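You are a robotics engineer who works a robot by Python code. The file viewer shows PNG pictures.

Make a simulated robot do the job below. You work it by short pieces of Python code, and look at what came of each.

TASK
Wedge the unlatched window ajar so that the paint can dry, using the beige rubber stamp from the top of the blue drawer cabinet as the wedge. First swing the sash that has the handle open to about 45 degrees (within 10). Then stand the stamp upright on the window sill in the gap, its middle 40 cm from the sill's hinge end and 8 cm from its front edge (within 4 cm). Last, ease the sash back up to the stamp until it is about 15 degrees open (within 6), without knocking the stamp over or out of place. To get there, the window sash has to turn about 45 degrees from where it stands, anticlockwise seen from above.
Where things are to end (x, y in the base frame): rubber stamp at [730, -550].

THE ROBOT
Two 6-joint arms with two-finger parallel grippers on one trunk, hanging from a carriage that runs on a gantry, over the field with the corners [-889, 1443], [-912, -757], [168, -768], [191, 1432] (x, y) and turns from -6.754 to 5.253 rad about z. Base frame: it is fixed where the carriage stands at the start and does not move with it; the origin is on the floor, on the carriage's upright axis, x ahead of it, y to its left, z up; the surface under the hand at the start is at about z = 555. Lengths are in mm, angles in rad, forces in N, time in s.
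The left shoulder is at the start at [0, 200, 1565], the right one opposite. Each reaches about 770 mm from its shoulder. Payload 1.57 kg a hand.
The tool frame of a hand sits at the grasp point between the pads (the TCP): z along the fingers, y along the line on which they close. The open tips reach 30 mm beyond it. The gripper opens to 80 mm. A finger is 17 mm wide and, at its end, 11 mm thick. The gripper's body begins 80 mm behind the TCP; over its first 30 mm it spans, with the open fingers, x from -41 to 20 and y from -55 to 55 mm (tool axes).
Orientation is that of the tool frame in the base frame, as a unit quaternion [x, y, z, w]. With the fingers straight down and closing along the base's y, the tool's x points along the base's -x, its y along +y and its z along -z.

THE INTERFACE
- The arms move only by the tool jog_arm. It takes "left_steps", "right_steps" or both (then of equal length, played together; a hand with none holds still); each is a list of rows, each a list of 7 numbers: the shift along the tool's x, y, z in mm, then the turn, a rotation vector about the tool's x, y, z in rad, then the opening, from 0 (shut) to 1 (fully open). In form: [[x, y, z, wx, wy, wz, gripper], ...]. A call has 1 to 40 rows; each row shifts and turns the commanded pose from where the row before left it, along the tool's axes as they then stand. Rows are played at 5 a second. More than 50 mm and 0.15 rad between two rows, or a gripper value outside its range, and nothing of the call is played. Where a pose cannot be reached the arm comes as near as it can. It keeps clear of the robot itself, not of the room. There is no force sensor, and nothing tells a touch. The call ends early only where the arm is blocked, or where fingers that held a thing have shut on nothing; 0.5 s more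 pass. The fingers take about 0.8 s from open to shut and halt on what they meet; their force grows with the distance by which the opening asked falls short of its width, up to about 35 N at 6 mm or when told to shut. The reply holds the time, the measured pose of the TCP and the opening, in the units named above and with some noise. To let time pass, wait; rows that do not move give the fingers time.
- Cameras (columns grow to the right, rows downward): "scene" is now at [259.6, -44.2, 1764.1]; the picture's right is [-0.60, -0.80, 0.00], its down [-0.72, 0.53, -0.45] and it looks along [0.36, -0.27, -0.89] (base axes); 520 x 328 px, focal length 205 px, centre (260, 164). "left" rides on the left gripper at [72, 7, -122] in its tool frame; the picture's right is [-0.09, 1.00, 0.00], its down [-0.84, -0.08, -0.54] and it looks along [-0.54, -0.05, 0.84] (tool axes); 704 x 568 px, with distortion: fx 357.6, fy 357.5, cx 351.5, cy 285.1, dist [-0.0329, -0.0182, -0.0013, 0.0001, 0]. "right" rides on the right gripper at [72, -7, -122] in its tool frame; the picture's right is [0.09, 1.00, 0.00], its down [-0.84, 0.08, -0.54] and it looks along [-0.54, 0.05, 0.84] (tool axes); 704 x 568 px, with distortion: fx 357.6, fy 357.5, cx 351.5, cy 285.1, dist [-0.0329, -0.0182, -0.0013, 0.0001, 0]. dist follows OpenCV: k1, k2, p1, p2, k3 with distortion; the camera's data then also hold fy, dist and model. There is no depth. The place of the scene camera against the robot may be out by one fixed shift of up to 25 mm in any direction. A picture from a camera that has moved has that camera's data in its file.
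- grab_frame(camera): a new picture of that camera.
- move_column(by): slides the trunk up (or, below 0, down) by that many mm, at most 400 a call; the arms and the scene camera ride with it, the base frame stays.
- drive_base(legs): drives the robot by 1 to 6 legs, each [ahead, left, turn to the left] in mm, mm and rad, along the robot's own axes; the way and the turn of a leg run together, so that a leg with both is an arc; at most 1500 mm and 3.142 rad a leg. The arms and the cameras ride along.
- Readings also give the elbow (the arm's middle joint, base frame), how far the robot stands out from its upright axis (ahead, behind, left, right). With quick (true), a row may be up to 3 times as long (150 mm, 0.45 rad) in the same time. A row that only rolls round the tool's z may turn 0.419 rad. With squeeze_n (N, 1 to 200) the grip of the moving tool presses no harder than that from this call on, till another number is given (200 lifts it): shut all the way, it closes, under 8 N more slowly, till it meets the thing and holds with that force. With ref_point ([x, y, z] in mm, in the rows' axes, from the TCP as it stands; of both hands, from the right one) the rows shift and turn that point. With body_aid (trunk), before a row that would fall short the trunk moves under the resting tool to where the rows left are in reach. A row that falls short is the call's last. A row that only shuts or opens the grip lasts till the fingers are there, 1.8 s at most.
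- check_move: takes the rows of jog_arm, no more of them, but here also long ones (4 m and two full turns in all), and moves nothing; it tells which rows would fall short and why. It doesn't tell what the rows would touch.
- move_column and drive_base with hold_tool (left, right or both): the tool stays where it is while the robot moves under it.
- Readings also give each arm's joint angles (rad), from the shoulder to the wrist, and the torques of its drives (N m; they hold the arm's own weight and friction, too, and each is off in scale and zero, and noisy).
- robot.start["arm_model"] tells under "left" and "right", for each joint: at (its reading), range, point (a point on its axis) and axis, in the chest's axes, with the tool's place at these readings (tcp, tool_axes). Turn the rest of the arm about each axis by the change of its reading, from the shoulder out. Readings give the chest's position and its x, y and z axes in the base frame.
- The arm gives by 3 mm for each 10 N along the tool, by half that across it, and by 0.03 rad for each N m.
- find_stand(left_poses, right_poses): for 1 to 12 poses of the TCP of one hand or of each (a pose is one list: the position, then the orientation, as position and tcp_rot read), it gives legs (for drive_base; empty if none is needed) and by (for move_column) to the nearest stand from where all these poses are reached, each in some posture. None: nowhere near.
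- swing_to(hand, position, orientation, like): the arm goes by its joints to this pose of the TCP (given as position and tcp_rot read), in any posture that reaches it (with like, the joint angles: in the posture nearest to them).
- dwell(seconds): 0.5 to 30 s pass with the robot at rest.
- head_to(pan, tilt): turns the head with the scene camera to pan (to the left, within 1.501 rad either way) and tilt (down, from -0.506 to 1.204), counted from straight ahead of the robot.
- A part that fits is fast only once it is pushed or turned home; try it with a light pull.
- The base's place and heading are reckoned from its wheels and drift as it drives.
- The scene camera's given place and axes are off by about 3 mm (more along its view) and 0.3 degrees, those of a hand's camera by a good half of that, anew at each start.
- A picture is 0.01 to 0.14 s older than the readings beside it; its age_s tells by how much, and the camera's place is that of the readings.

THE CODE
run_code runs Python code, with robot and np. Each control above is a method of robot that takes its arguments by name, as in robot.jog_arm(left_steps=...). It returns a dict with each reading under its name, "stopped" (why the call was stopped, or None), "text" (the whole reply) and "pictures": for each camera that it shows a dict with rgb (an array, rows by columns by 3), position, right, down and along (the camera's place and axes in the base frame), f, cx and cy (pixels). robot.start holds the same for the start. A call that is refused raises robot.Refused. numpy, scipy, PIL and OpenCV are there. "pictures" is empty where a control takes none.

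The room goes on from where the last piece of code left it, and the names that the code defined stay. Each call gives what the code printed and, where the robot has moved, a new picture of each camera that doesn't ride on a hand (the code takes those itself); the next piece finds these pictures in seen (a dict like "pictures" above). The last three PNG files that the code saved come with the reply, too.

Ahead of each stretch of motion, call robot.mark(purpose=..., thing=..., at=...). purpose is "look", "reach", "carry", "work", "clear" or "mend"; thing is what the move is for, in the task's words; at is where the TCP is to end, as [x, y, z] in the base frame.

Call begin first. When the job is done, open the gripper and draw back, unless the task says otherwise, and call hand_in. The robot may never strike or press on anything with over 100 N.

Request:
begin()

```text
The code runs in /workdir/runs/start0.
t: 0.0
left_position: [420.3, 198.1, 999.3]
left_tcp_rot: [0.0, 1.0, 0.001, 0.0]
left_gripper_width: 80.0
left_joint angles: [0.0, 0.84, 0.0, 0.115, 0.0, -0.955, 0.0]
left_joint torques: [-0.05, 11.04, 0.11, 2.59, -0.05, -0.08, 0.05]
left_elbow: [246.8, 198.9, 1387.9]
right_position: [362.1, -412.9, 1000.5]
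right_tcp_rot: [0.0, 1.0, 0.0, 0.0]
right_gripper_width: 80.0
right_joint angles: [0.532, 0.838, 0.0, 0.124, 0.0, -0.96, -0.532]
right_joint torques: [-0.15, 13.52, 0.11, 2.64, -0.05, -0.04, 0.03]
right_elbow: [213.6, -326.6, 1385.8]
trunk travel left (down, up): [-565.0, 71.0]
robot x, y, heading: [2.5, -0.9, 0.0]
stands out: [461.0, 94.0, 263.0, 468.0]
chest position: [-0.3, -0.3, 1565.2]
chest axes: [[1.0, 0.0, 0.0], [0.0, 1.0, 0.0], [0.0, 0.0, 1.0]]
head pan, tilt: [-0.639, 1.103]
at 0 s; pictures: scene
```

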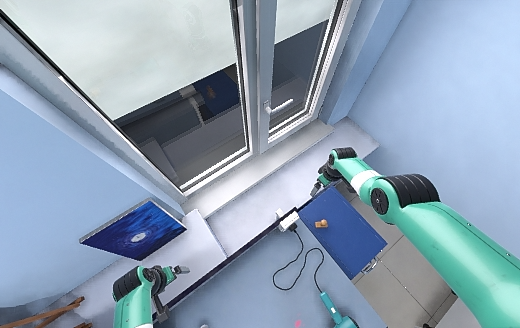

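```python
import numpy as np, cv2, json
from PIL import Image
s=robot.start
for k,v in s.items():
    if k not in('pictures',): print(k, v)
p=s['pictures']['scene']
print({k:v for k,v in p.items() if k!='rgb'})
Image.fromarray(p['rgb']).resize((1560,984),Image.LANCZOS).save('scene0.png')
for c in ['left','right']:
    r=robot.grab_frame(camera=c)
    q=r['pictures'][c]
    print({k:v for k,v in q.items() if k!='rgb'})
    Image.fromarray(q['rgb']).resize((1408,1136),Image.LANCZOS).save(c+'0.png')
    globals()[c+'0']=q
```

```text
stopped None
text t: 0.0
left_position: [420.3, 198.1, 999.3]
left_tcp_rot: [0.0, 1.0, 0.001, 0.0]
left_gripper_width: 80.0
left_joint angles: [0.0, 0.84, 0.0, 0.115, 0.0, -0.955, 0.0]
left_joint torques: [-0.05, 11.04, 0.11, 2.59, -0.05, -0.08, 0.05]
left_elbow: [246.8, 198.9, 1387.9]
right_position: [362.1, -412.9, 1000.5]
right_tcp_rot: [0.0, 1.0, 0.0, 0.0]
right_gripper_width: 80.0
right_joint angles: [0.532, 0.838, 0.0, 0.124, 0.0, -0.96, -0.532]
right_joint torques: [-0.15, 13.52, 0.11, 2.64, -0.05, -0.04, 0.03]
right_elbow: [213.6, -326.6, 1385.8]
trunk travel left (down, up): [-565.0, 71.0]
robot x, y, heading: [2.5, -0.9, 0.0]
stands out: [461.0, 94.0, 263.0, 468.0]
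chest position: [-0.3, -0.3, 1565.2]
chest axes: [[1.0, 0.0, 0.0], [0.0, 1.0, 0.0], [0.0, 0.0, 1.0]]
head pan, tilt: [-0.639, 1.103]
t 0.0
left_position [420.3, 198.1, 999.3]
left_tcp_rot [0.0, 1.0, 0.001, 0.0]
left_gripper_width 80.0
left_joint angles [0.0, 0.84, 0.0, 0.115, 0.0, -0.955, 0.0]
left_joint torques [-0.05, 11.04, 0.11, 2.59, -0.05, -0.08, 0.05]
left_elbow [246.8, 198.9, 1387.9]
right_position [362.1, -412.9, 1000.5]
right_tcp_rot [0.0, 1.0, 0.0, 0.0]
right_gripper_width 80.0
right_joint angles [0.532, 0.838, 0.0, 0.124, 0.0, -0.96, -0.532]
right_joint torques [-0.15, 13.52, 0.11, 2.64, -0.05, -0.04, 0.03]
right_elbow [213.6, -326.6, 1385.8]
trunk travel left (down, up) [-565.0, 71.0]
robot x, y, heading [2.5, -0.9, 0.0]
stands out [461.0, 94.0, 263.0, 468.0]
chest position [-0.3, -0.3, 1565.2]
chest axes [[1.0, 0.0, 0.0], [0.0, 1.0, 0.0], [0.0, 0.0, 1.0]]
head pan, tilt [-0.639, 1.103]
arm_model {'left': {'at': [0.0, 0.83898, 0.0, 0.11589, 0.0, -0.95487, 0.0], 'range': [[-1.8675, 1.8675], [-1.15192, 2.16421], [0.0, 0.0], [0.03491, 2.56563], [-2.86234, 2.86234], [-0.95993, 2.00713], [-3.00197, 3.00197]], 'point': [[0.0, 199.6, 95.2], [0.0, 199.6, 0.0], [67.6, 199.6, -60.7], [247.7, 199.6, -177.5], [289.8, 199.6, -248.3], [420.3, 199.6, -340.6], [420.3, 199.6, -410.6]], 'axis': [[0.0, 0.0, 1.0], [0.0, -1.0, 0.0], [0.0, 0.0, 0.0], [0.0, -1.0, 0.0], [-0.8162, 0.0, 0.5777], [0.0, -1.0, 0.0], [0.0001, 0.0, 1.0]], 'slides': [False, False, False, False, False, False, False], 'tcp': [420.2, 199.6, -565.6], 'tool_axes': [[-1.0, 0.0001, 0.0001], [0.0001, 1.0, 0.0], [-0.0001, 0.0, -1.0]]}, 'right': {'at': [0.5332, 0.83706, 0.0, 0.12305, -0.00017, -0.95993, -0.5332], 'range': [[-1.8675, 1.8675], [-1.15192, 2.16421], [0.0, 0.0], [0.03491, 2.56563], [-2.86234, 2.86234], [-0.95993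, 2.00713], [-3.00197, 3.00197]], 'point': [[0.0, -199.6, 95.2], [0.0, -199.6, 0.0], [58.1, -233.9, -60.8], [213.0, -325.3, -178.0], [249.6, -346.9, -248.5], [362.4, -413.4, -340.2], [362.4, -413.4, -410.2]], 'axis': [[0.0, 0.0, -1.0], [-0.5083, -0.8612, 0.0], [0.0, 0.0, 0.0], [-0.5083, -0.8612, 0.0], [0.7055, -0.4164, -0.5735], [-0.5082, -0.8612, 0.0001], [0.0001, -0.0001, -1.0]], 'slides': [False, False, False, False, False, False, False], 'tcp': [362.4, -413.5, -565.2], 'tool_axes': [[-1.0, 0.0, -0.0001], [0.0, 1.0, -0.0001], [0.0001, -0.0001, -1.0]]}}
{'position': array([ 259.6,  -44.2, 1764.1]), 'right': array([-0.5958, -0.8031,  0.    ]), 'down': array([-0.7166,  0.5317, -0.4514]), 'along': array([ 0.3625, -0.269 , -0.8923]), 'f': 205.0, 'cx': 260.0, 'cy': 164.0, 'age_s': 0.047}
{'position': array([ 348.7,  206.8, 1122.3]), 'right': array([ 0.0931,  0.9956, -0.0012]), 'down': array([ 0.8363, -0.0776,  0.5426]), 'along': array([ 0.5402, -0.0515, -0.8399]), 'f': 357.6, 'cx': 351.5, 'cy': 285.1, 'fy': 357.5, 'dist': array([-0.0329, -0.0182, -0.0013,  0.0001,  0.    ]), 'model': 'radial', 'age_s': 0.053}
{'position': array([ 291.5, -420.3, 1121.6]), 'right': array([-9.130e-02,  9.958e-01,  4.000e-04]), 'down': array([0.8361, 0.0765, 0.5432]), 'along': array([ 0.541 ,  0.0499, -0.8395]), 'f': 357.6, 'cx': 351.5, 'cy': 285.1, 'fy': 357.5, 'dist': array([-0.0329, -0.0182, -0.0013,  0.0001,  0.    ]), 'model': 'radial', 'age_s': 0.05}
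at 0 s; pictures: scene0.png, left0.png, right0.png
```

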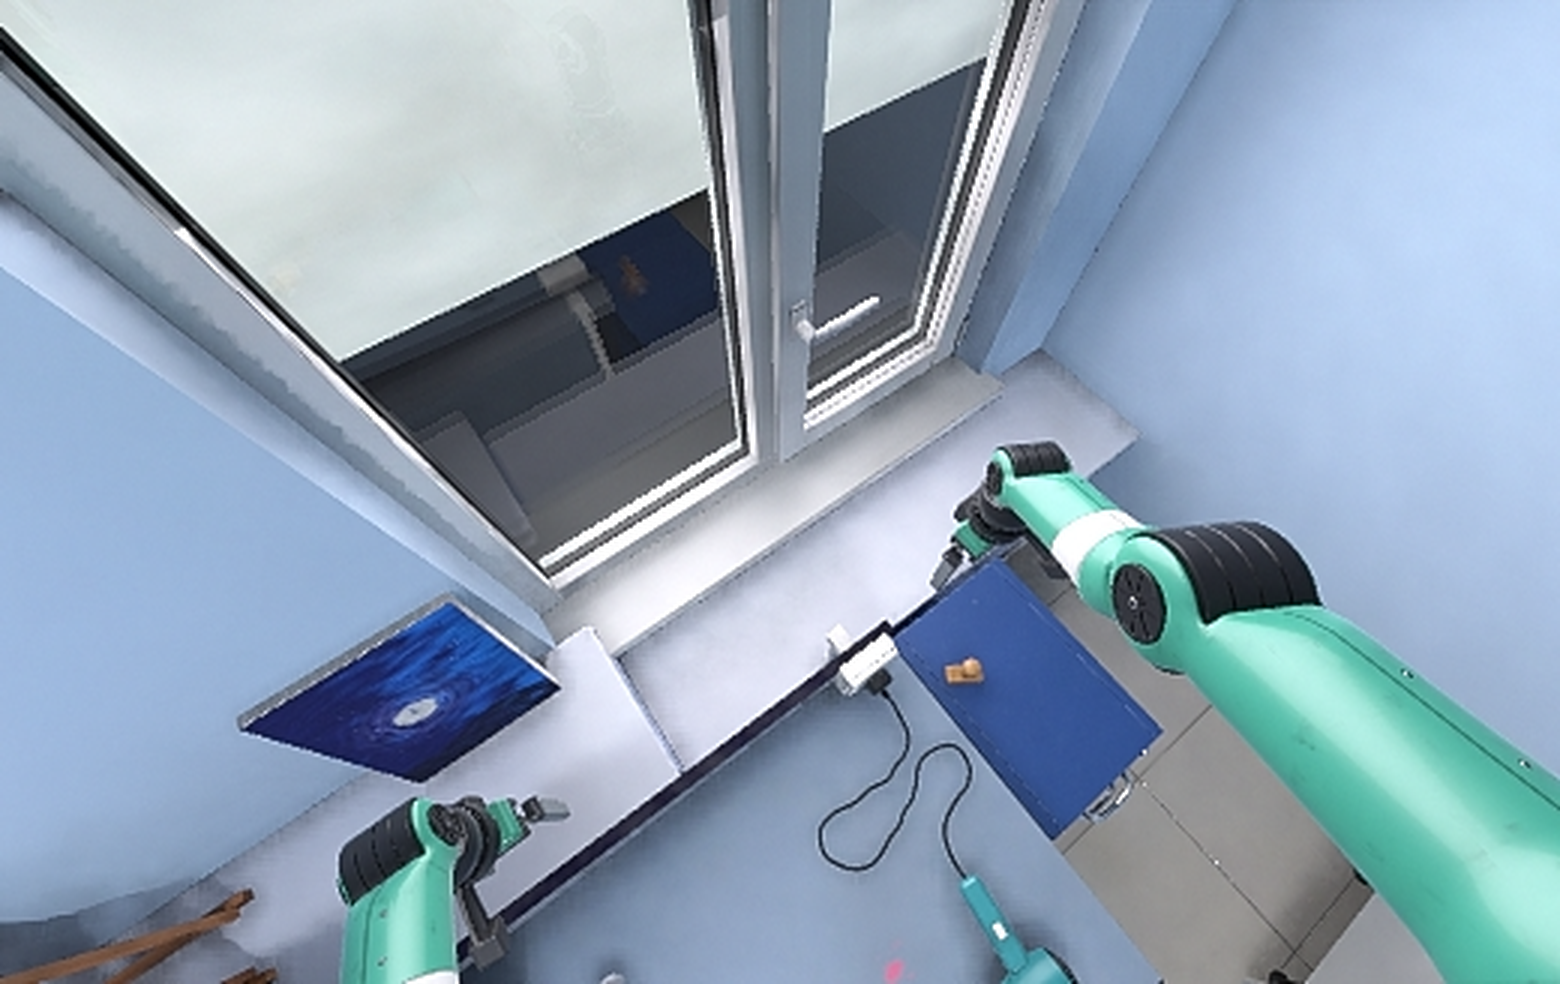

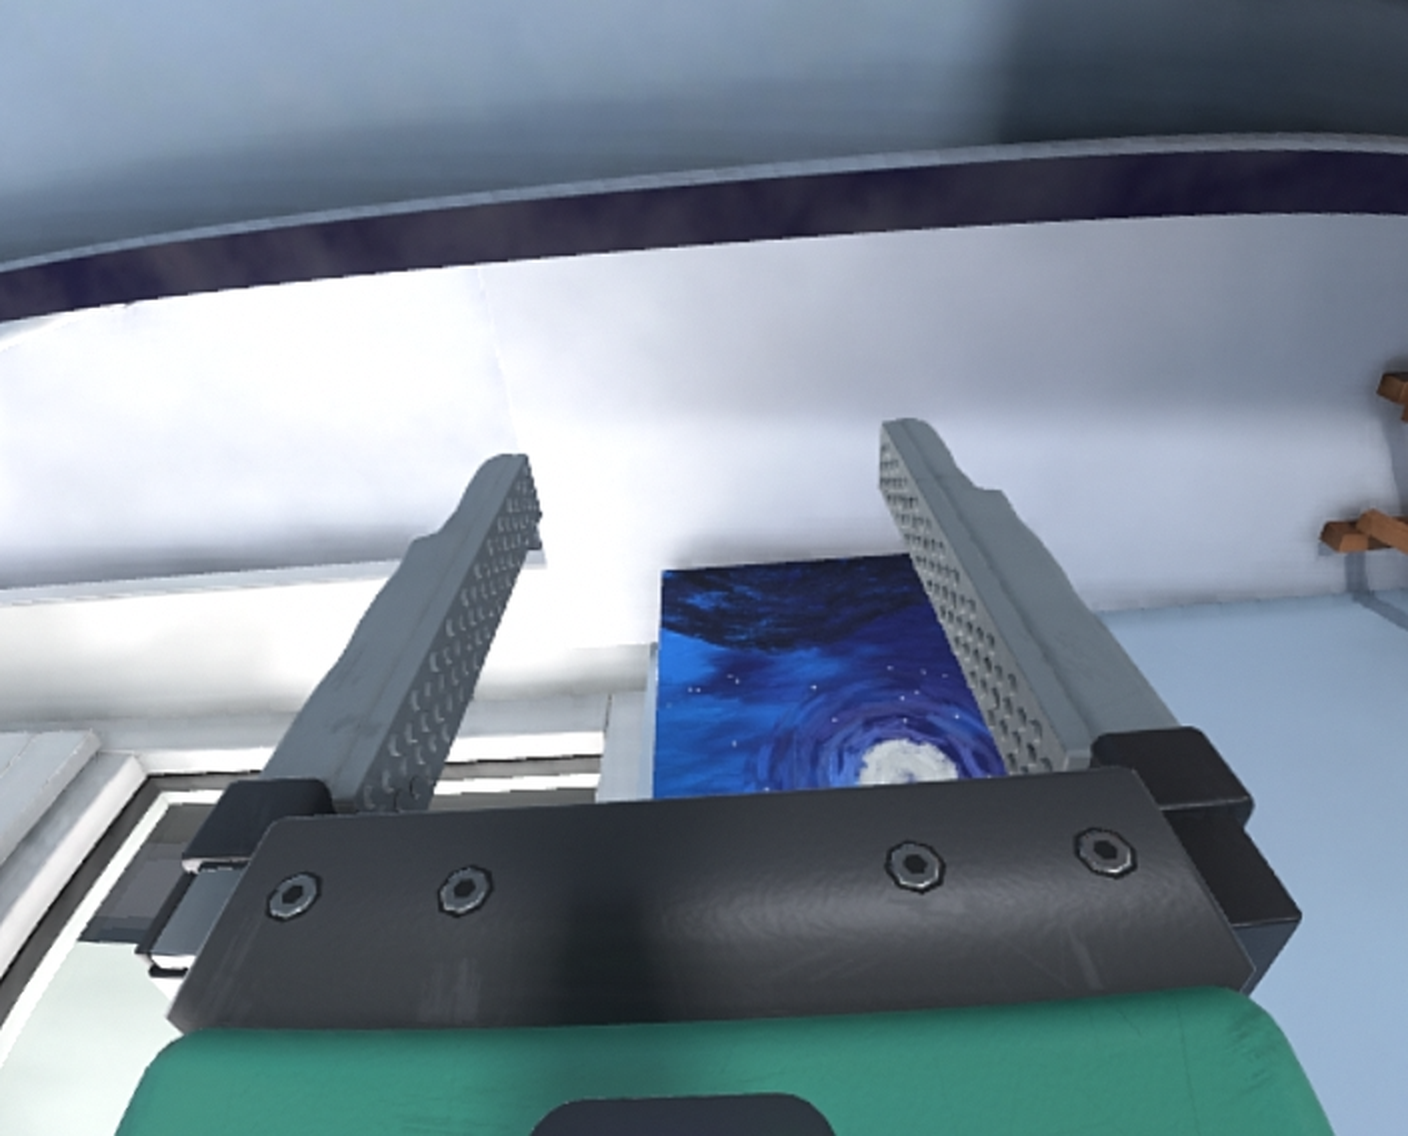

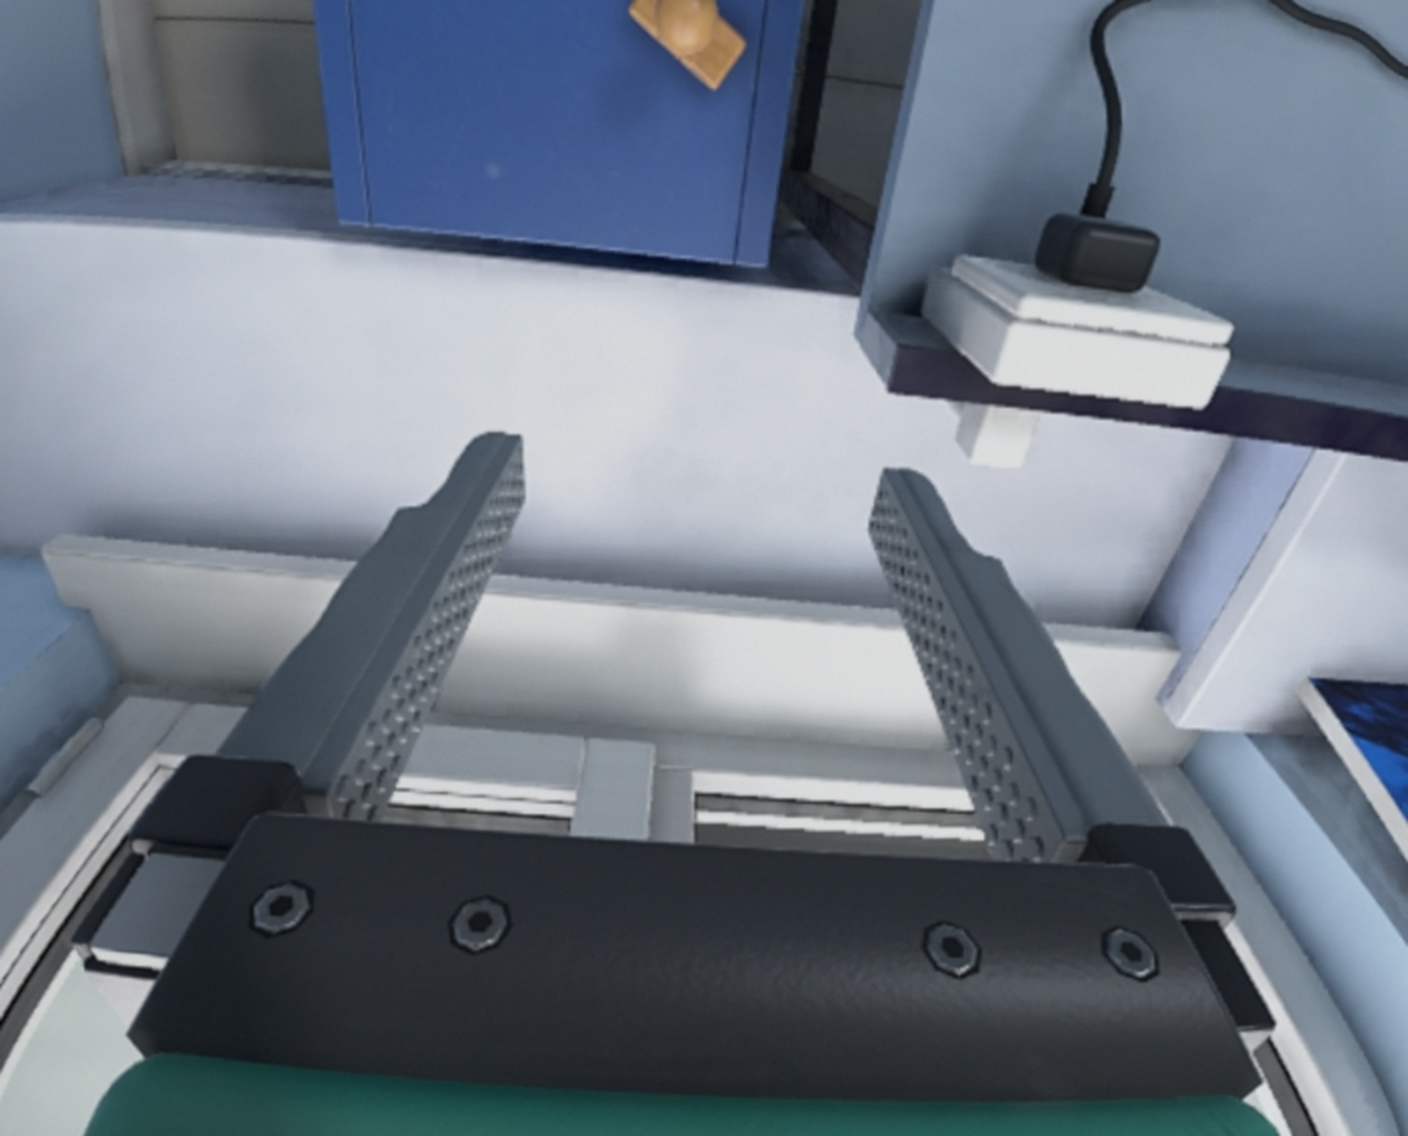

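```python
from scipy.spatial.transform import Rotation as Rot
scene0=s['pictures']['scene']
def ray(p,u,v):
    fy=p.get('fy',p['f'])
    if 'dist' in p:
        K=np.array([[p['f'],0,p['cx']],[0,fy,p['cy']],[0,0,1.]])
        x,y=cv2.undistortPointsIter(np.array([[[u,v]]],float),K,np.array(p['dist'],float),None,None,(3,100,1e-9))[0,0]
    else:
        x=(u-p['cx'])/p['f']; y=(v-p['cy'])/fy
    d=np.array(p['along'])+x*np.array(p['right'])+y*np.array(p['down'])
    return np.array(p['position'],float), d/np.linalg.norm(d)
def proj(p,P):
    P=np.atleast_2d(np.array(P,float))-np.array(p['position'])
    z=P@np.array(p['along']); x=P@np.array(p['right'])/z; y=P@np.array(p['down'])/z
    if 'dist' in p:
        k1,k2,p1,p2,k3=p['dist']; r2=x*x+y*y; f=1+k1*r2+k2*r2*r2+k3*r2**3
        x,y=x*f+2*p1*x*y+p2*(r2+2*x*x), y*f+p1*(r2+2*y*y)+2*p2*x*y
    return np.stack([p['cx']+p['f']*x,p['cy']+p.get('fy',p['f'])*y],1)
def tri(*obs):
    A=np.zeros((3,3));b=np.zeros(3);rs=[]
    for p,u,v in obs:
        o,d=ray(p,u,v);M=np.eye(3)-np.outer(d,d);A+=M;b+=M@o;rs.append((o,M))
    X=np.linalg.solve(A,b)
    return X.round(1),[round(float(np.linalg.norm(M@(X-o))),1) for o,M in rs]
def onplane(p,u,v,ax,val):
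    o,d=ray(p,u,v); return (o+d*(val-o[ax])/d[ax]).round(1)
def crop(p,x0,y0,x1,y1,sc,name,pts=None,step=10):
    im=cv2.resize(np.ascontiguousarray(p['rgb'][y0:y1,x0:x1]),None,fx=sc,fy=sc,interpolation=cv2.INTER_CUBIC)
    for x in range((x0//step+1)*step,x1,step):
        X=int((x-x0+.5)*sc); cv2.line(im,(X,0),(X,8),(255,255,0),1); cv2.putText(im,str(x),(X-12,20),0,.4,(255,0,0),1)
    for y in range((y0//step+1)*step,y1,step):
        Y=int((y-y0+.5)*sc); cv2.line(im,(0,Y),(8,Y),(255,255,0),1); cv2.putText(im,str(y),(10,Y+4),0,.4,(255,0,0),1)
    if pts is not None:
        for u,v in proj(p,pts):
            if abs(u)<5000 and abs(v)<5000: cv2.circle(im,(int((u-x0+.5)*sc),int((v-y0+.5)*sc)),3,(255,0,0),-1)
    Image.fromarray(im).save(name)
crop(scene0,240,80,360,170,12,'a.png')
crop(scene0,290,180,400,290,10,'b.png')
crop(right0,0,240,360,460,4,'c.png',step=20)
print('knob',tri((scene0,970/3-.33,666/3-.33),(right0,687/2,20/2)))
print('sill corner',tri((scene0,1003/3-.33,385/3-.33),(right0,45/2,548/2)))
print('sash corner',tri((scene0,780/3-.33,460/3-.33),(right0,653/2,743/2)))
print('cab corner',tri((scene0,1001/3-.33,559/3-.33),(right0,339/2,222/2)))
print('cab corner2',tri((scene0,893/3-.33,638/3-.33),(right0,769/2,266/2)))
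```

```text
knob (array([ 243.2, -433.6,  675.4]), [7.5, 7.5])
sill corner (array([ 646.4, -962.2,  616.3]), [2.7, 2.7])
sash corner (array([ 767.3, -419.4,  670.6]), [2.3, 2.3])
cab corner (array([ 338.3, -564.2,  794.4]), [6.2, 6.2])
cab corner2 (array([ 361.9, -370.4,  646.2]), [7.2, 7.2])
at 0 s; pictures: a.png, b.png, c.png
```

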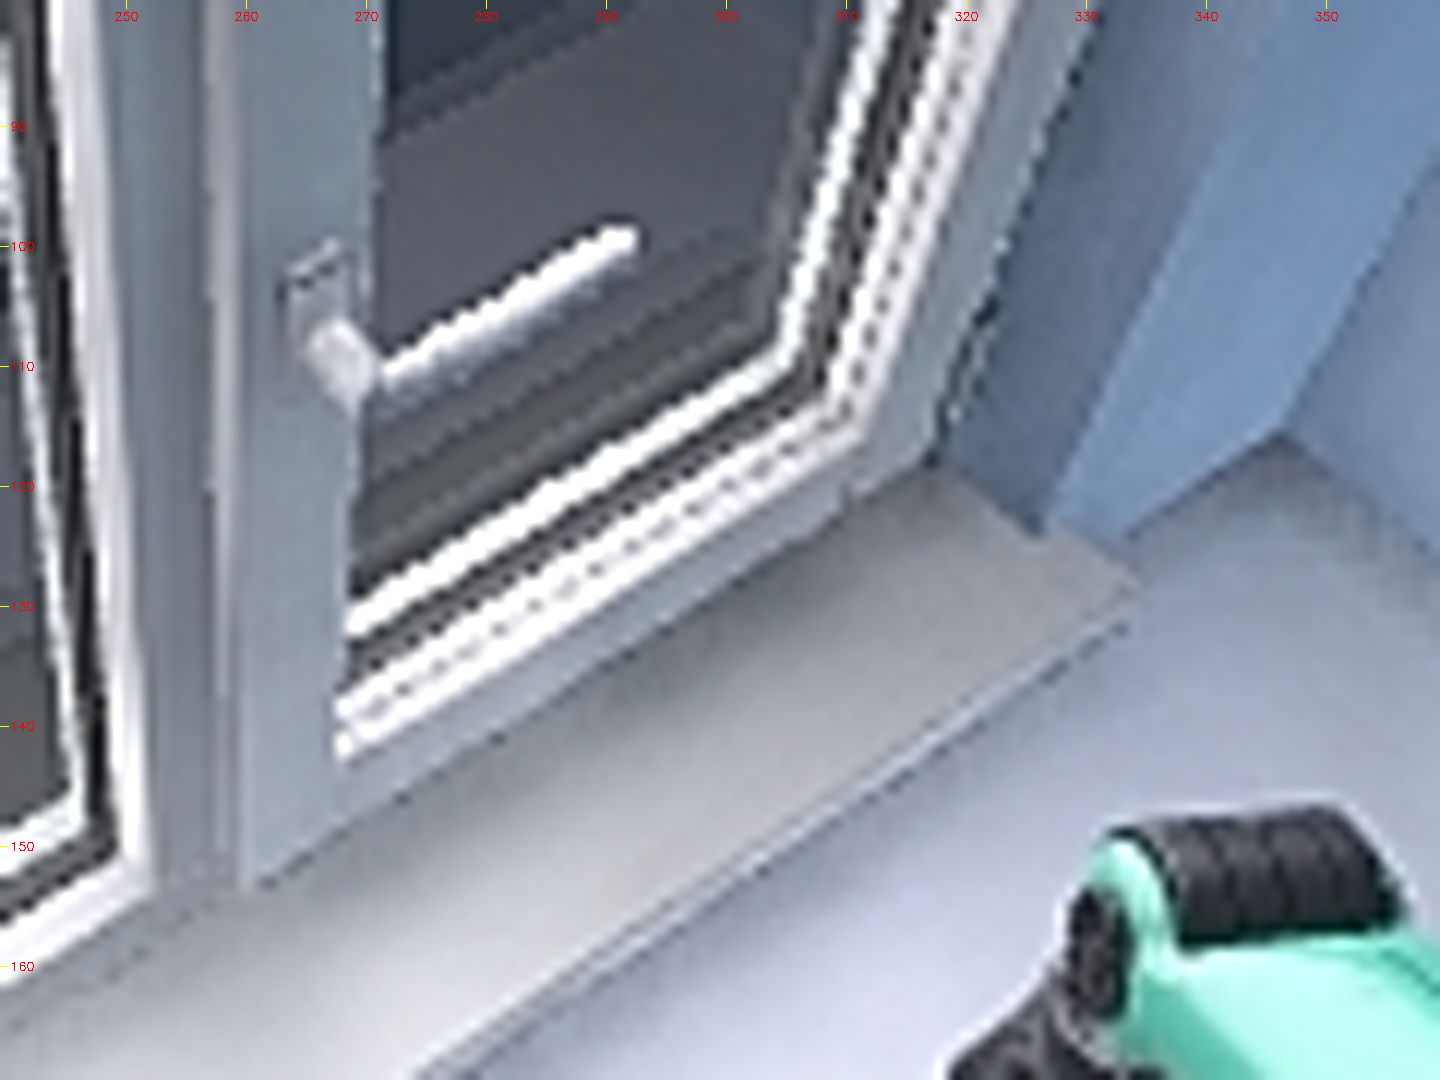

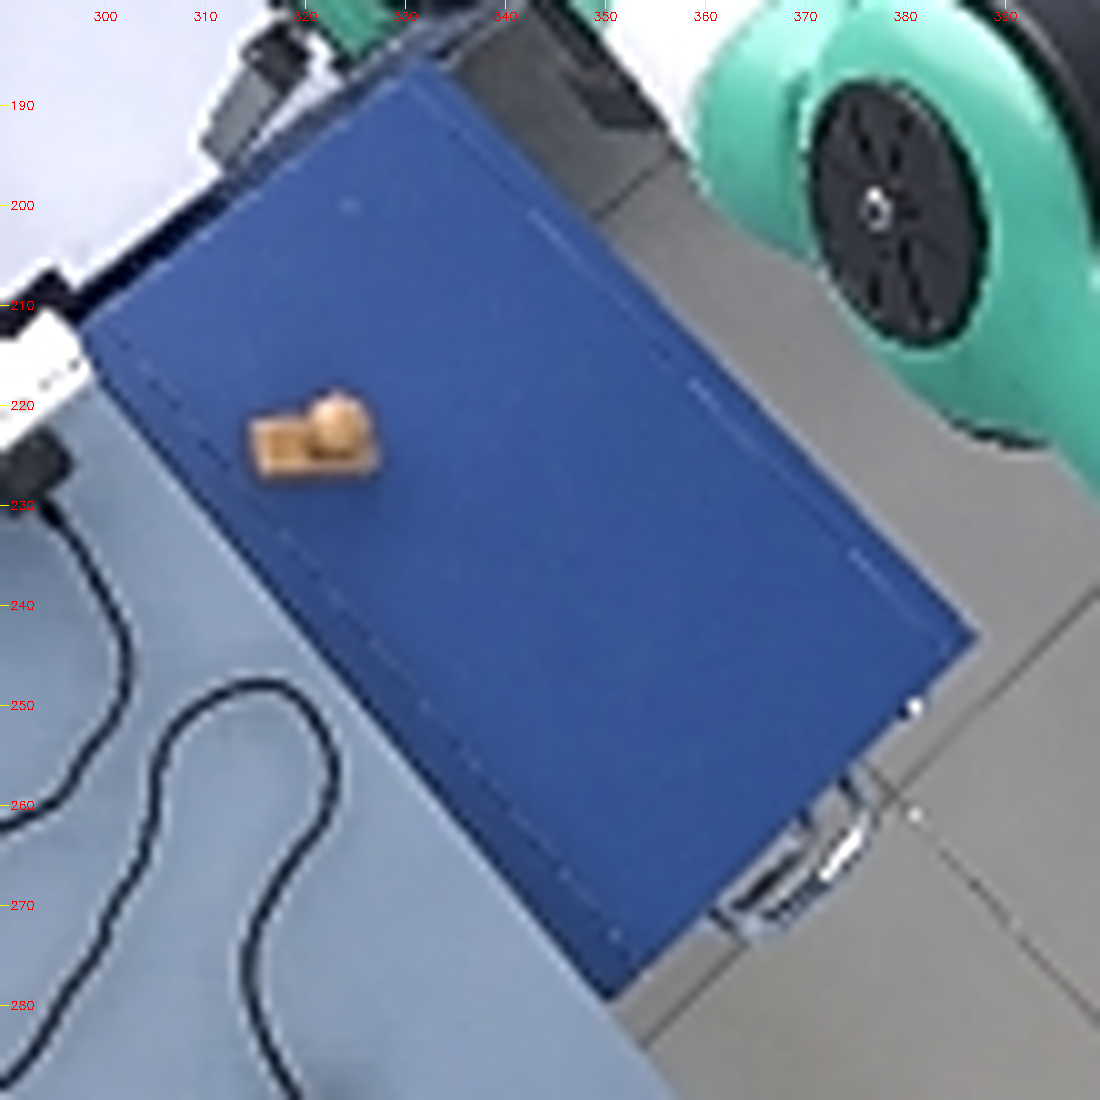

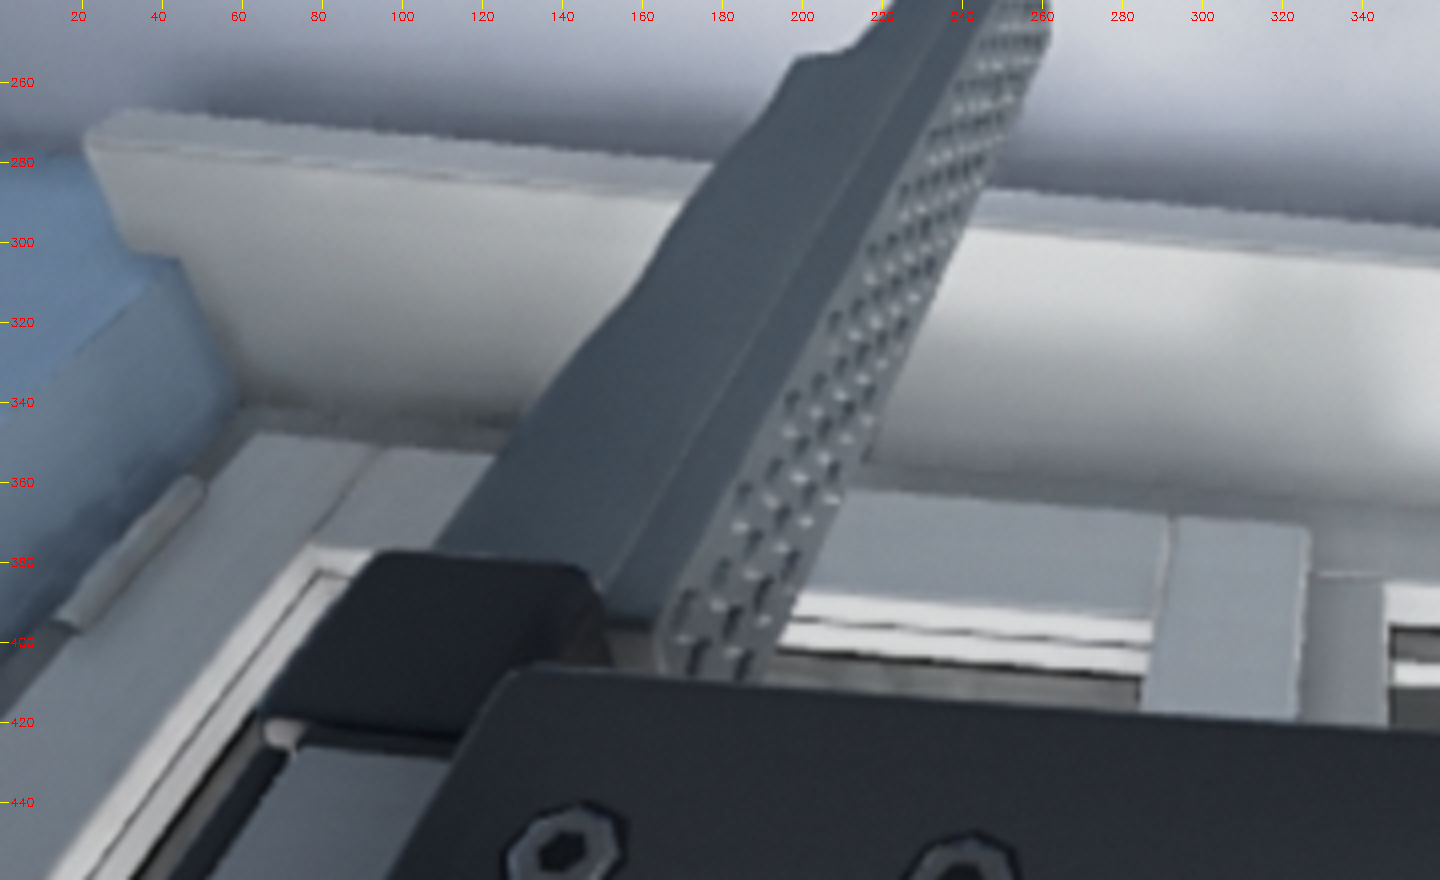

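```python
crop(left0,0,250,360,500,4,'a.png',step=20)
crop(right0,400,100,704,420,4,'b.png',step=20)
crop(scene0,160,170,310,290,10,'c.png')
```

```text
at 0 s; pictures: a.png, b.png, c.png
```

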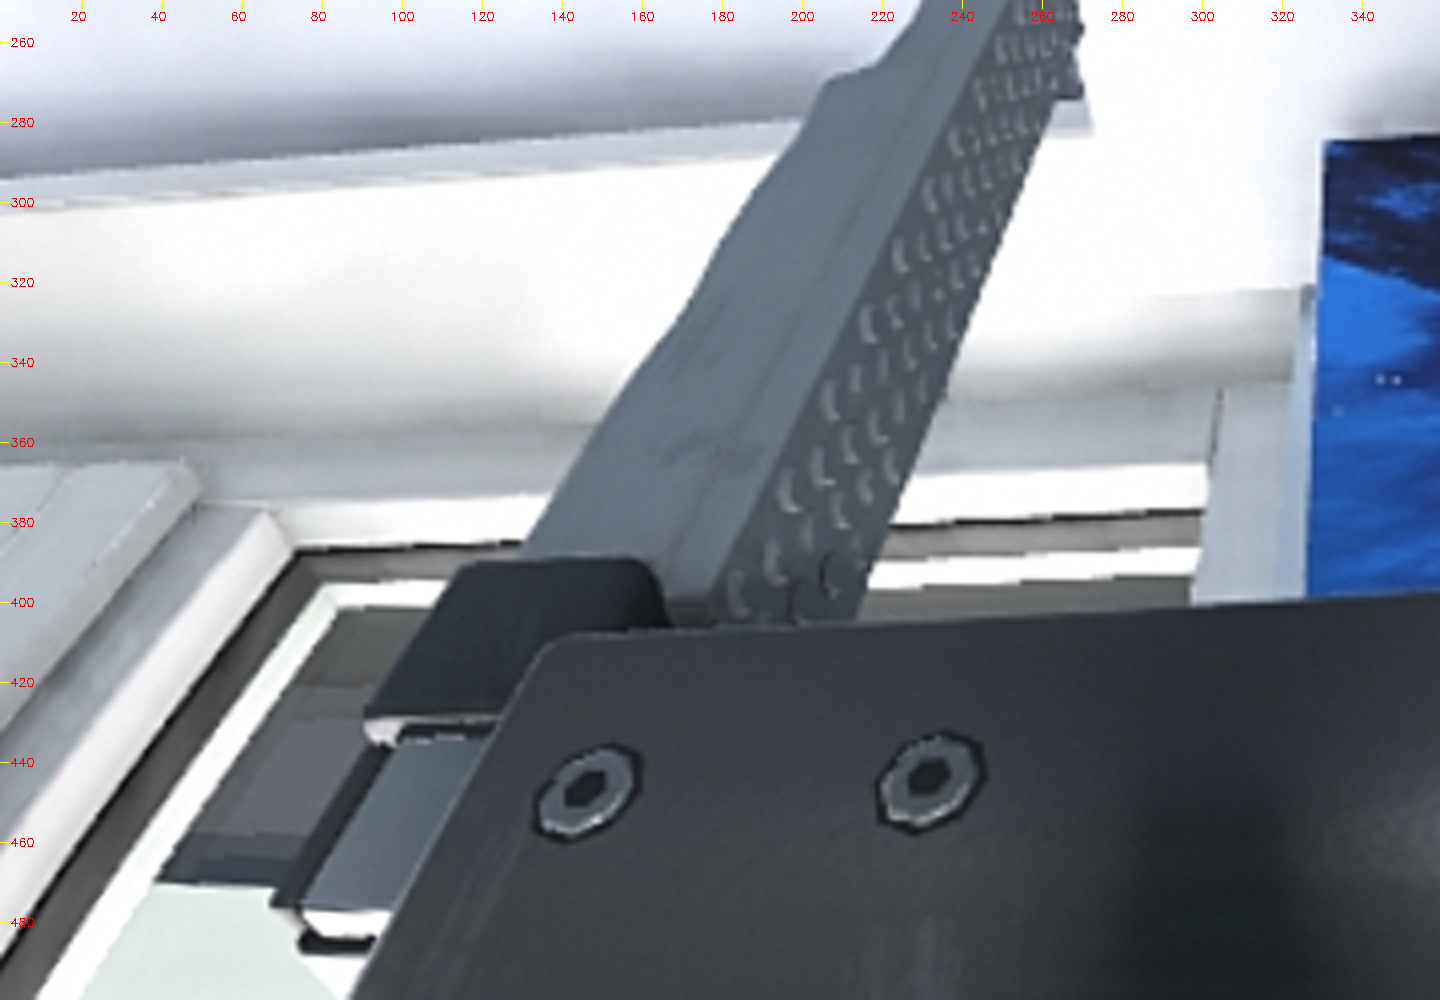

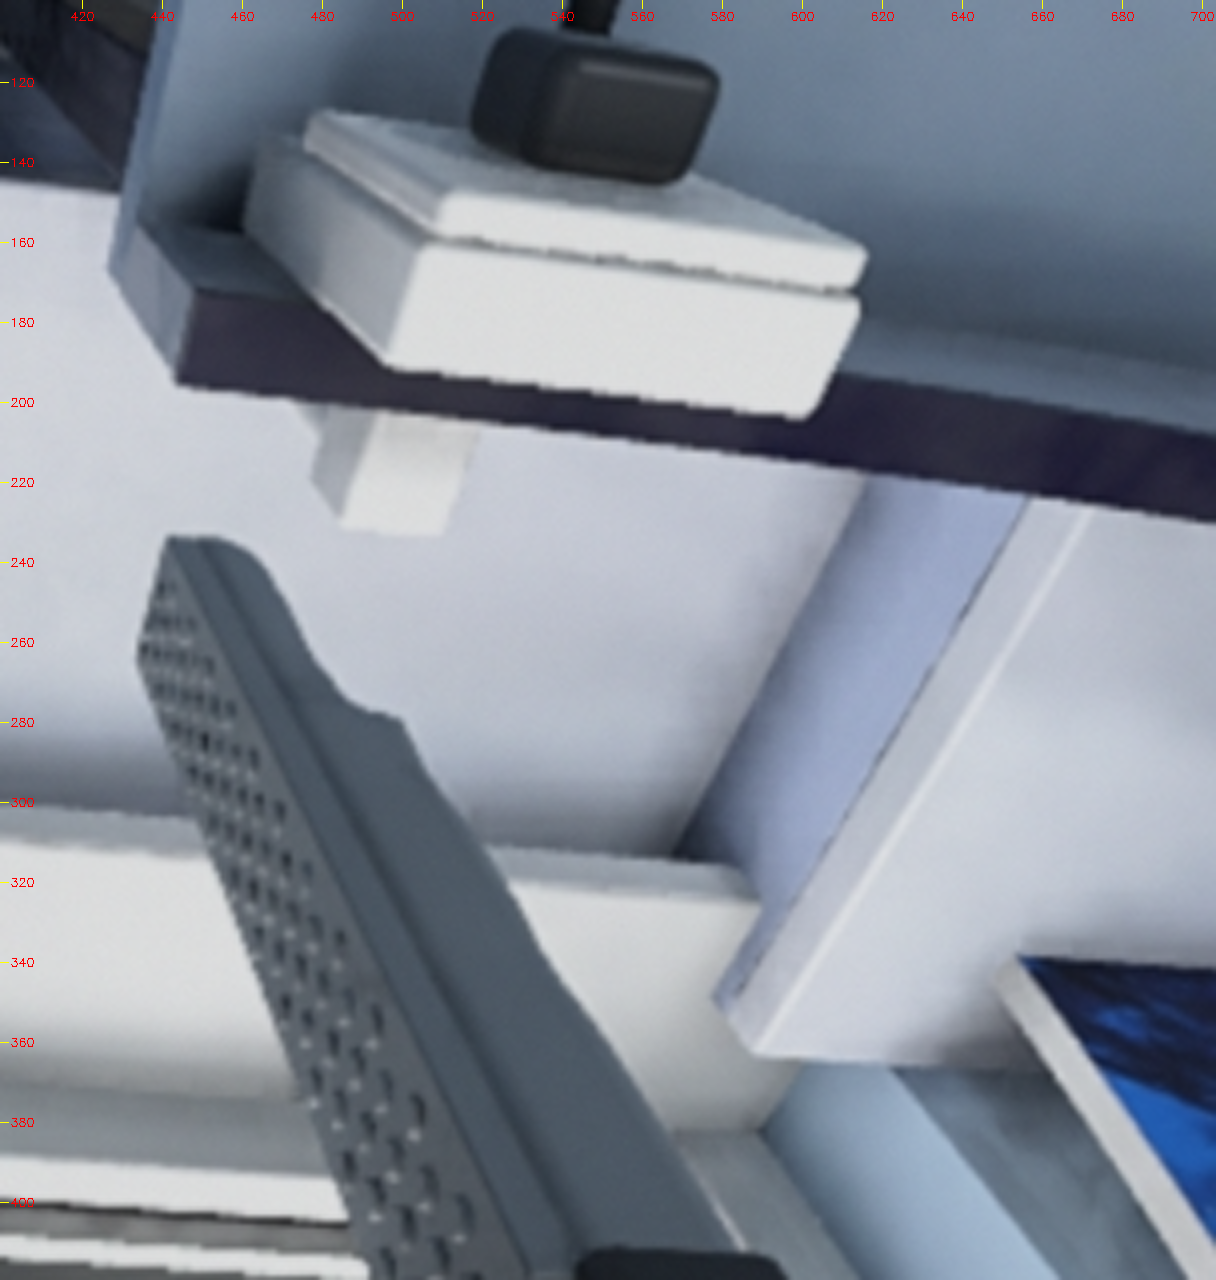

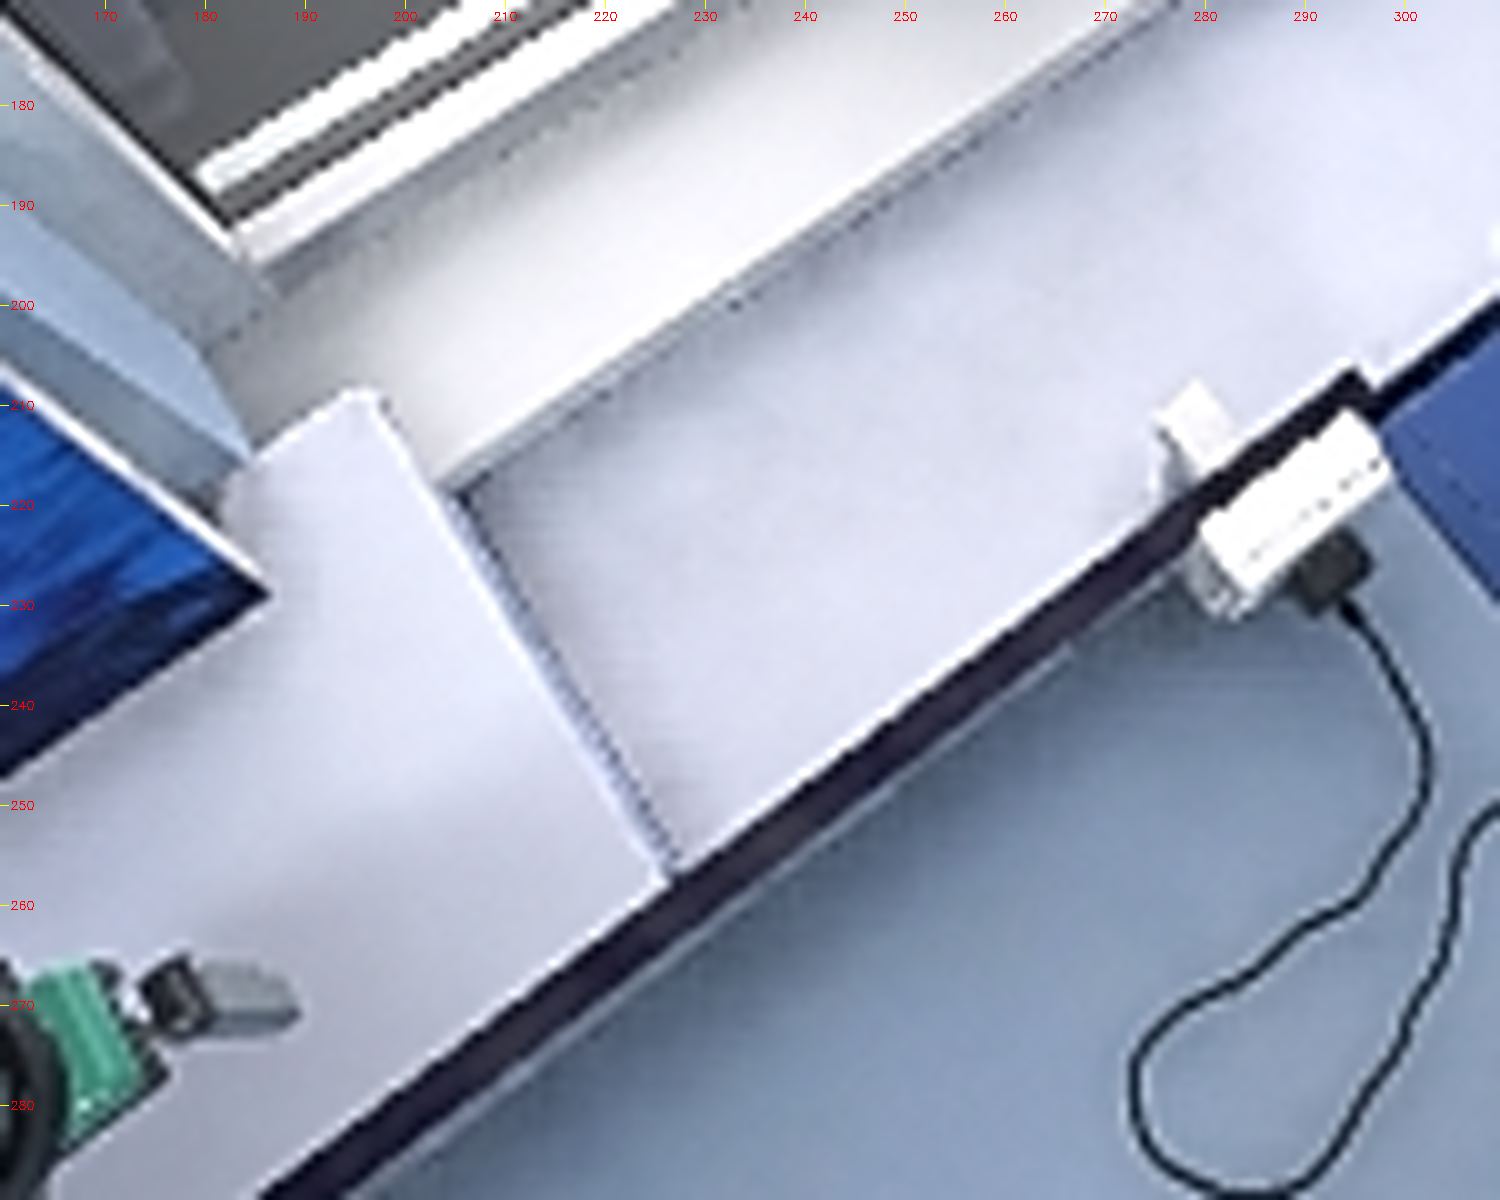

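```python
from scipy.optimize import least_squares
cams={'s':scene0,'r':right0,'l':left0}
obs={
'sillcorner':{'s':(334.5,128),'r':(21.5,274)},
'notch':{'s':(326.3,124.3),'r':(44,304)},
'sashfree':{'s':(260,153.7),'r':(327,371.5),'l':(44.5,364)},
'sashhinge':{'s':(316,118.3),'r':(62.5,348)},
'inner1':{'s':(267.7,143.3),'r':(288,394)},
'inner2':{'s':(311,116),'r':(76,375.5)},
'spot':{'s':(324.3,200.1),'r':(246,85.5)},
'cab1':{'s':(332,184.5),'r':(169.3,110.7)},
'knob':{'s':(323.3,221.7),'r':(343.3,9.7)},
'paint':{'s':(186.6,229),'r':(654,338.5),'l':(330.5,284.5)},
'fixc':{'s':(252,154),'r':(346.5,385.5),'l':(66,377)},
'fixc2':{'s':(248.7,150.6),'r':(347,396),'l':(73,386)},
'back':{'s':(294.8,206.3),'r':(443,195)},
'clamp1':{'s':(279.2,207.2),'r':(484.5,231.5)},
'clamp2':{'s':(275,211),'r':(510,233.5)},
'sock1':{'s':(294.4,210.3),'r':(496,191)},
'sock2':{'s':(279.3,221.7),'r':(601,204)},
'plat':{'s':(195,208.2),'r':(588,363)},
}
names=list(obs)
X0=np.array([tri(*[(cams[c],*uv) for c,uv in obs[n].items()])[0] for n in names])
def adj(p,t,r):
    q=dict(p);R=Rot.from_rotvec(r)
    q['position']=np.array(p['position'])+t
    for k in('right','down','along'): q[k]=R.apply(np.array(p[k]))
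    return q
def mk(x): return {c:adj(cams[c],x[6*i:6*i+3],x[6*i+3:6*i+6]) for i,c in enumerate('srl')}
def res(x):
    C=mk(x);X=x[18:].reshape(-1,3);r=[]
    for n,P in zip(names,X):
        for c,uv in obs[n].items(): r+=list((proj(C[c],P)[0]-uv)/0.7)
    r+=list(x[0:3]/14)+list(x[3:6]/.004)+list(x[6:9]/2)+list(x[9:12]/.003)+list(x[12:15]/2)+list(x[15:18]/.003)
    return np.array(r)
so=least_squares(res,np.r_[np.zeros(18),X0.ravel()],loss='soft_l1',x_scale='jac')
print(so.x[:18].round(4),so.cost)
for n,P in zip(names,so.x[18:].reshape(-1,3)): print(n,P.round(1))
C=mk(so.x)
print(so.fun.round(1))
# finger tips
print(proj(C['s'],[[420.3,198.1-45,969.3],[362.1,-412.9+45,970.5]]),proj(scene0,[[420.3,198.1-45,969.3],[362.1,-412.9+45,970.5]]))
```

```text
[ 1.31027e+01 -5.04990e+00 -8.64360e+00  4.00000e-04 -1.00000e-03
 -2.80000e-03 -1.68430e+00 -1.05000e-02 -5.48500e-01 -1.00000e-03
  2.60000e-03  4.10000e-03  1.30530e+00  1.07600e-01  7.21900e-01
 -2.00000e-04 -1.90000e-03  6.00000e-04] 6.868950595313283
sillcorner [ 659.6 -980.2  596.6]
notch [ 710.2 -943.6  613.2]
sashfree [ 774.7 -419.   660.3]
sashhinge [ 765.3 -892.8  664.3]
inner1 [ 778.3 -481.7  715. ]
inner2 [ 777.2 -841.2  712.8]
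spot [ 330.4 -547.9  620.6]
cab1 [ 368.8 -653.3  611. ]
knob [ 248.9 -432.5  690.1]
paint [643.  146.9 663.7]
fixc [ 800.5 -380.8  668.8]
fixc2 [ 824.9 -377.7  671.4]
back [ 383.4 -331.6  818.3]
clamp1 [ 423.3 -274.7  794.4]
clamp2 [ 422.9 -248.2  794.1]
sock1 [ 363.6 -304.7  859.6]
sock2 [ 364.3 -220.1  860.9]
plat [718.1  60.8 654. ]
[-0.4  0.1 -0.1 -0.  -0.6  0.2 -0.1 -0.  -0.7  0.5 -0.1 -0.4 -0.1  0.4
  1.2 -0.4  0.2  0.  -0.2  0.5 -0.1  0.1  0.9 -0.3  0.2  0.  -0.  -0.1
  0.  -0.  -0.1  1.  -0.1  0.1 -0.1 -0.1 -0.  -0.   0.1 -0.3  0.1 -0.4
  0.   0.3 -0.  -0.5  0.   0.5 -0.  -0.8  0.7  0.5  0.  -0.1  0.1  0.3
 -0.2 -0.9  0.1 -0.1  0.1  0.4 -0.   0.1 -0.  -0.2  0.  -0.   0.   0.
 -0.   0.   0.1  0.2 -0.   0.  -0.1 -0.6  0.1 -0.1  0.9 -0.4 -0.6  0.1
 -0.2 -0.7 -0.8 -0.  -0.3 -0.3  0.9  1.4  0.7  0.1  0.4 -0.1 -0.6  0.2]
[[186.88644837 268.75143258]
 [310.74291403 194.23484151]] [[187.05518788 264.0118852 ]
 [308.98508241 191.74877243]]
at 0 s; pictures: none, as the robot has not moved
```

```python
S=C['s']
print('rosette',onplane(S,266,106,0,768))
for xx in (715,725,735):
    print(xx,'lever root',onplane(S,269,111.5,0,xx),'tip',onplane(S,292.5,100,0,xx))
print('wall corner',onplane(S,346,115.5,0,705),onplane(S,346,115.5,2,555),'ledge front',onplane(S,380,145,2,555))
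print('stile top of pic',onplane(S,256.5,0,0,773))
print('hinge barrel',[onplane(C['r'],*uv,0,765) for uv in[(47,360),(16,395)]])
print('grey thing',[onplane(S,*uv,2,z) for uv in[(437,327),(465,303)] for z in(0,450,750)])
AM=s['arm_model']
idx=[0,1,3,4,5,6]
def fk(side,q,allpts=False):
    m=AM[side];R=np.eye(3);t=np.zeros(3);pts=[]
    for i in range(7):
        a=np.array(m['axis'][i]);p=np.array(m['point'][i])
        pts.append(R@p+t)
        if i==2: continue
        Ri=Rot.from_rotvec(a/np.linalg.norm(a)*(q[i]-m['at'][i])).as_matrix()
        t=t+R@(p-Ri@p);R=R@Ri
    P=R@np.array(m['tcp'])+t;Rt=R@np.array(m['tool_axes']).T
    return (P,Rt,np.array(pts+[P])) if allpts else (P,Rt)
def ik(side,P,Rt,q0):
    m=AM[side];lo=np.array(m['range'])[idx,0];hi=np.array(m['range'])[idx,1]
    def f(x):
        q=np.zeros(7);q[idx]=x;p,R=fk(side,q)
        return np.r_[p-P,300*Rot.from_matrix(R@Rt.T).as_rotvec()]
    r=least_squares(f,np.clip(np.array(q0)[idx],lo+1e-4,hi-1e-4),bounds=(lo,hi))
    q=np.zeros(7);q[idx]=r.x
    return q,np.linalg.norm(r.fun),np.minimum(r.x-lo,hi-r.x).min()
def Rz(a): return Rot.from_rotvec([0,0,a]).as_matrix()
def toolR(yaw,pitch,roll=0):
    # pitch 0: down, pi/2: level ahead
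    return Rz(yaw)@Rot.from_rotvec([0,-pitch,0]).as_matrix()@np.diag([-1.,1,-1])@Rz(roll)
def ikw(side,P,Rt,stand,q0):
    bx,by,th,cz=stand;Rb=Rz(th);o=np.array([bx,by,cz])
    q,e,m=ik(side,Rb.T@(np.array(P)-o),Rb.T@Rt,q0)
    pts=fk(side,q,True)[2]@Rb.T+o
    return q,e,m,pts
print(fk('right',s['right_joint angles'])[0],fk('left',s['left_joint angles'])[0])
```

```text
rosette [ 768.  -451.2 1063.9]
715 lever root [ 715.  -425.3 1094.4] tip [ 715.  -556.8 1078.8]
725 lever root [ 725.  -433.8 1079.4] tip [ 725.  -568.3 1063.5]
735 lever root [ 735.  -442.3 1064.5] tip [ 735.  -579.8 1048.2]
wall corner [  705.  -1176.3   546.3] [  701.9 -1168.2   555. ] ledge front [  383.9 -1161.7   555. ]
stile top of pic [ 773.  -411.  1474.5]
hinge barrel [array([ 765. , -900.1,  696.1]), array([ 765. , -899. ,  774.4])]
grey thing [array([-739.5, -802.4,    0. ]), array([-480. , -609.3,  450. ]), array([-307. , -480.6,  750. ]), array([ -781.1, -1087.2,    -0. ]), array([-511. , -821.1,  450. ]), array([-330.9, -643.8,  750. ])]
[ 363.43314061 -413.48583067 -564.63887785] [ 420.40212266  199.6        -565.32481433]
at 0 s; pictures: none, as the robot has not moved
```

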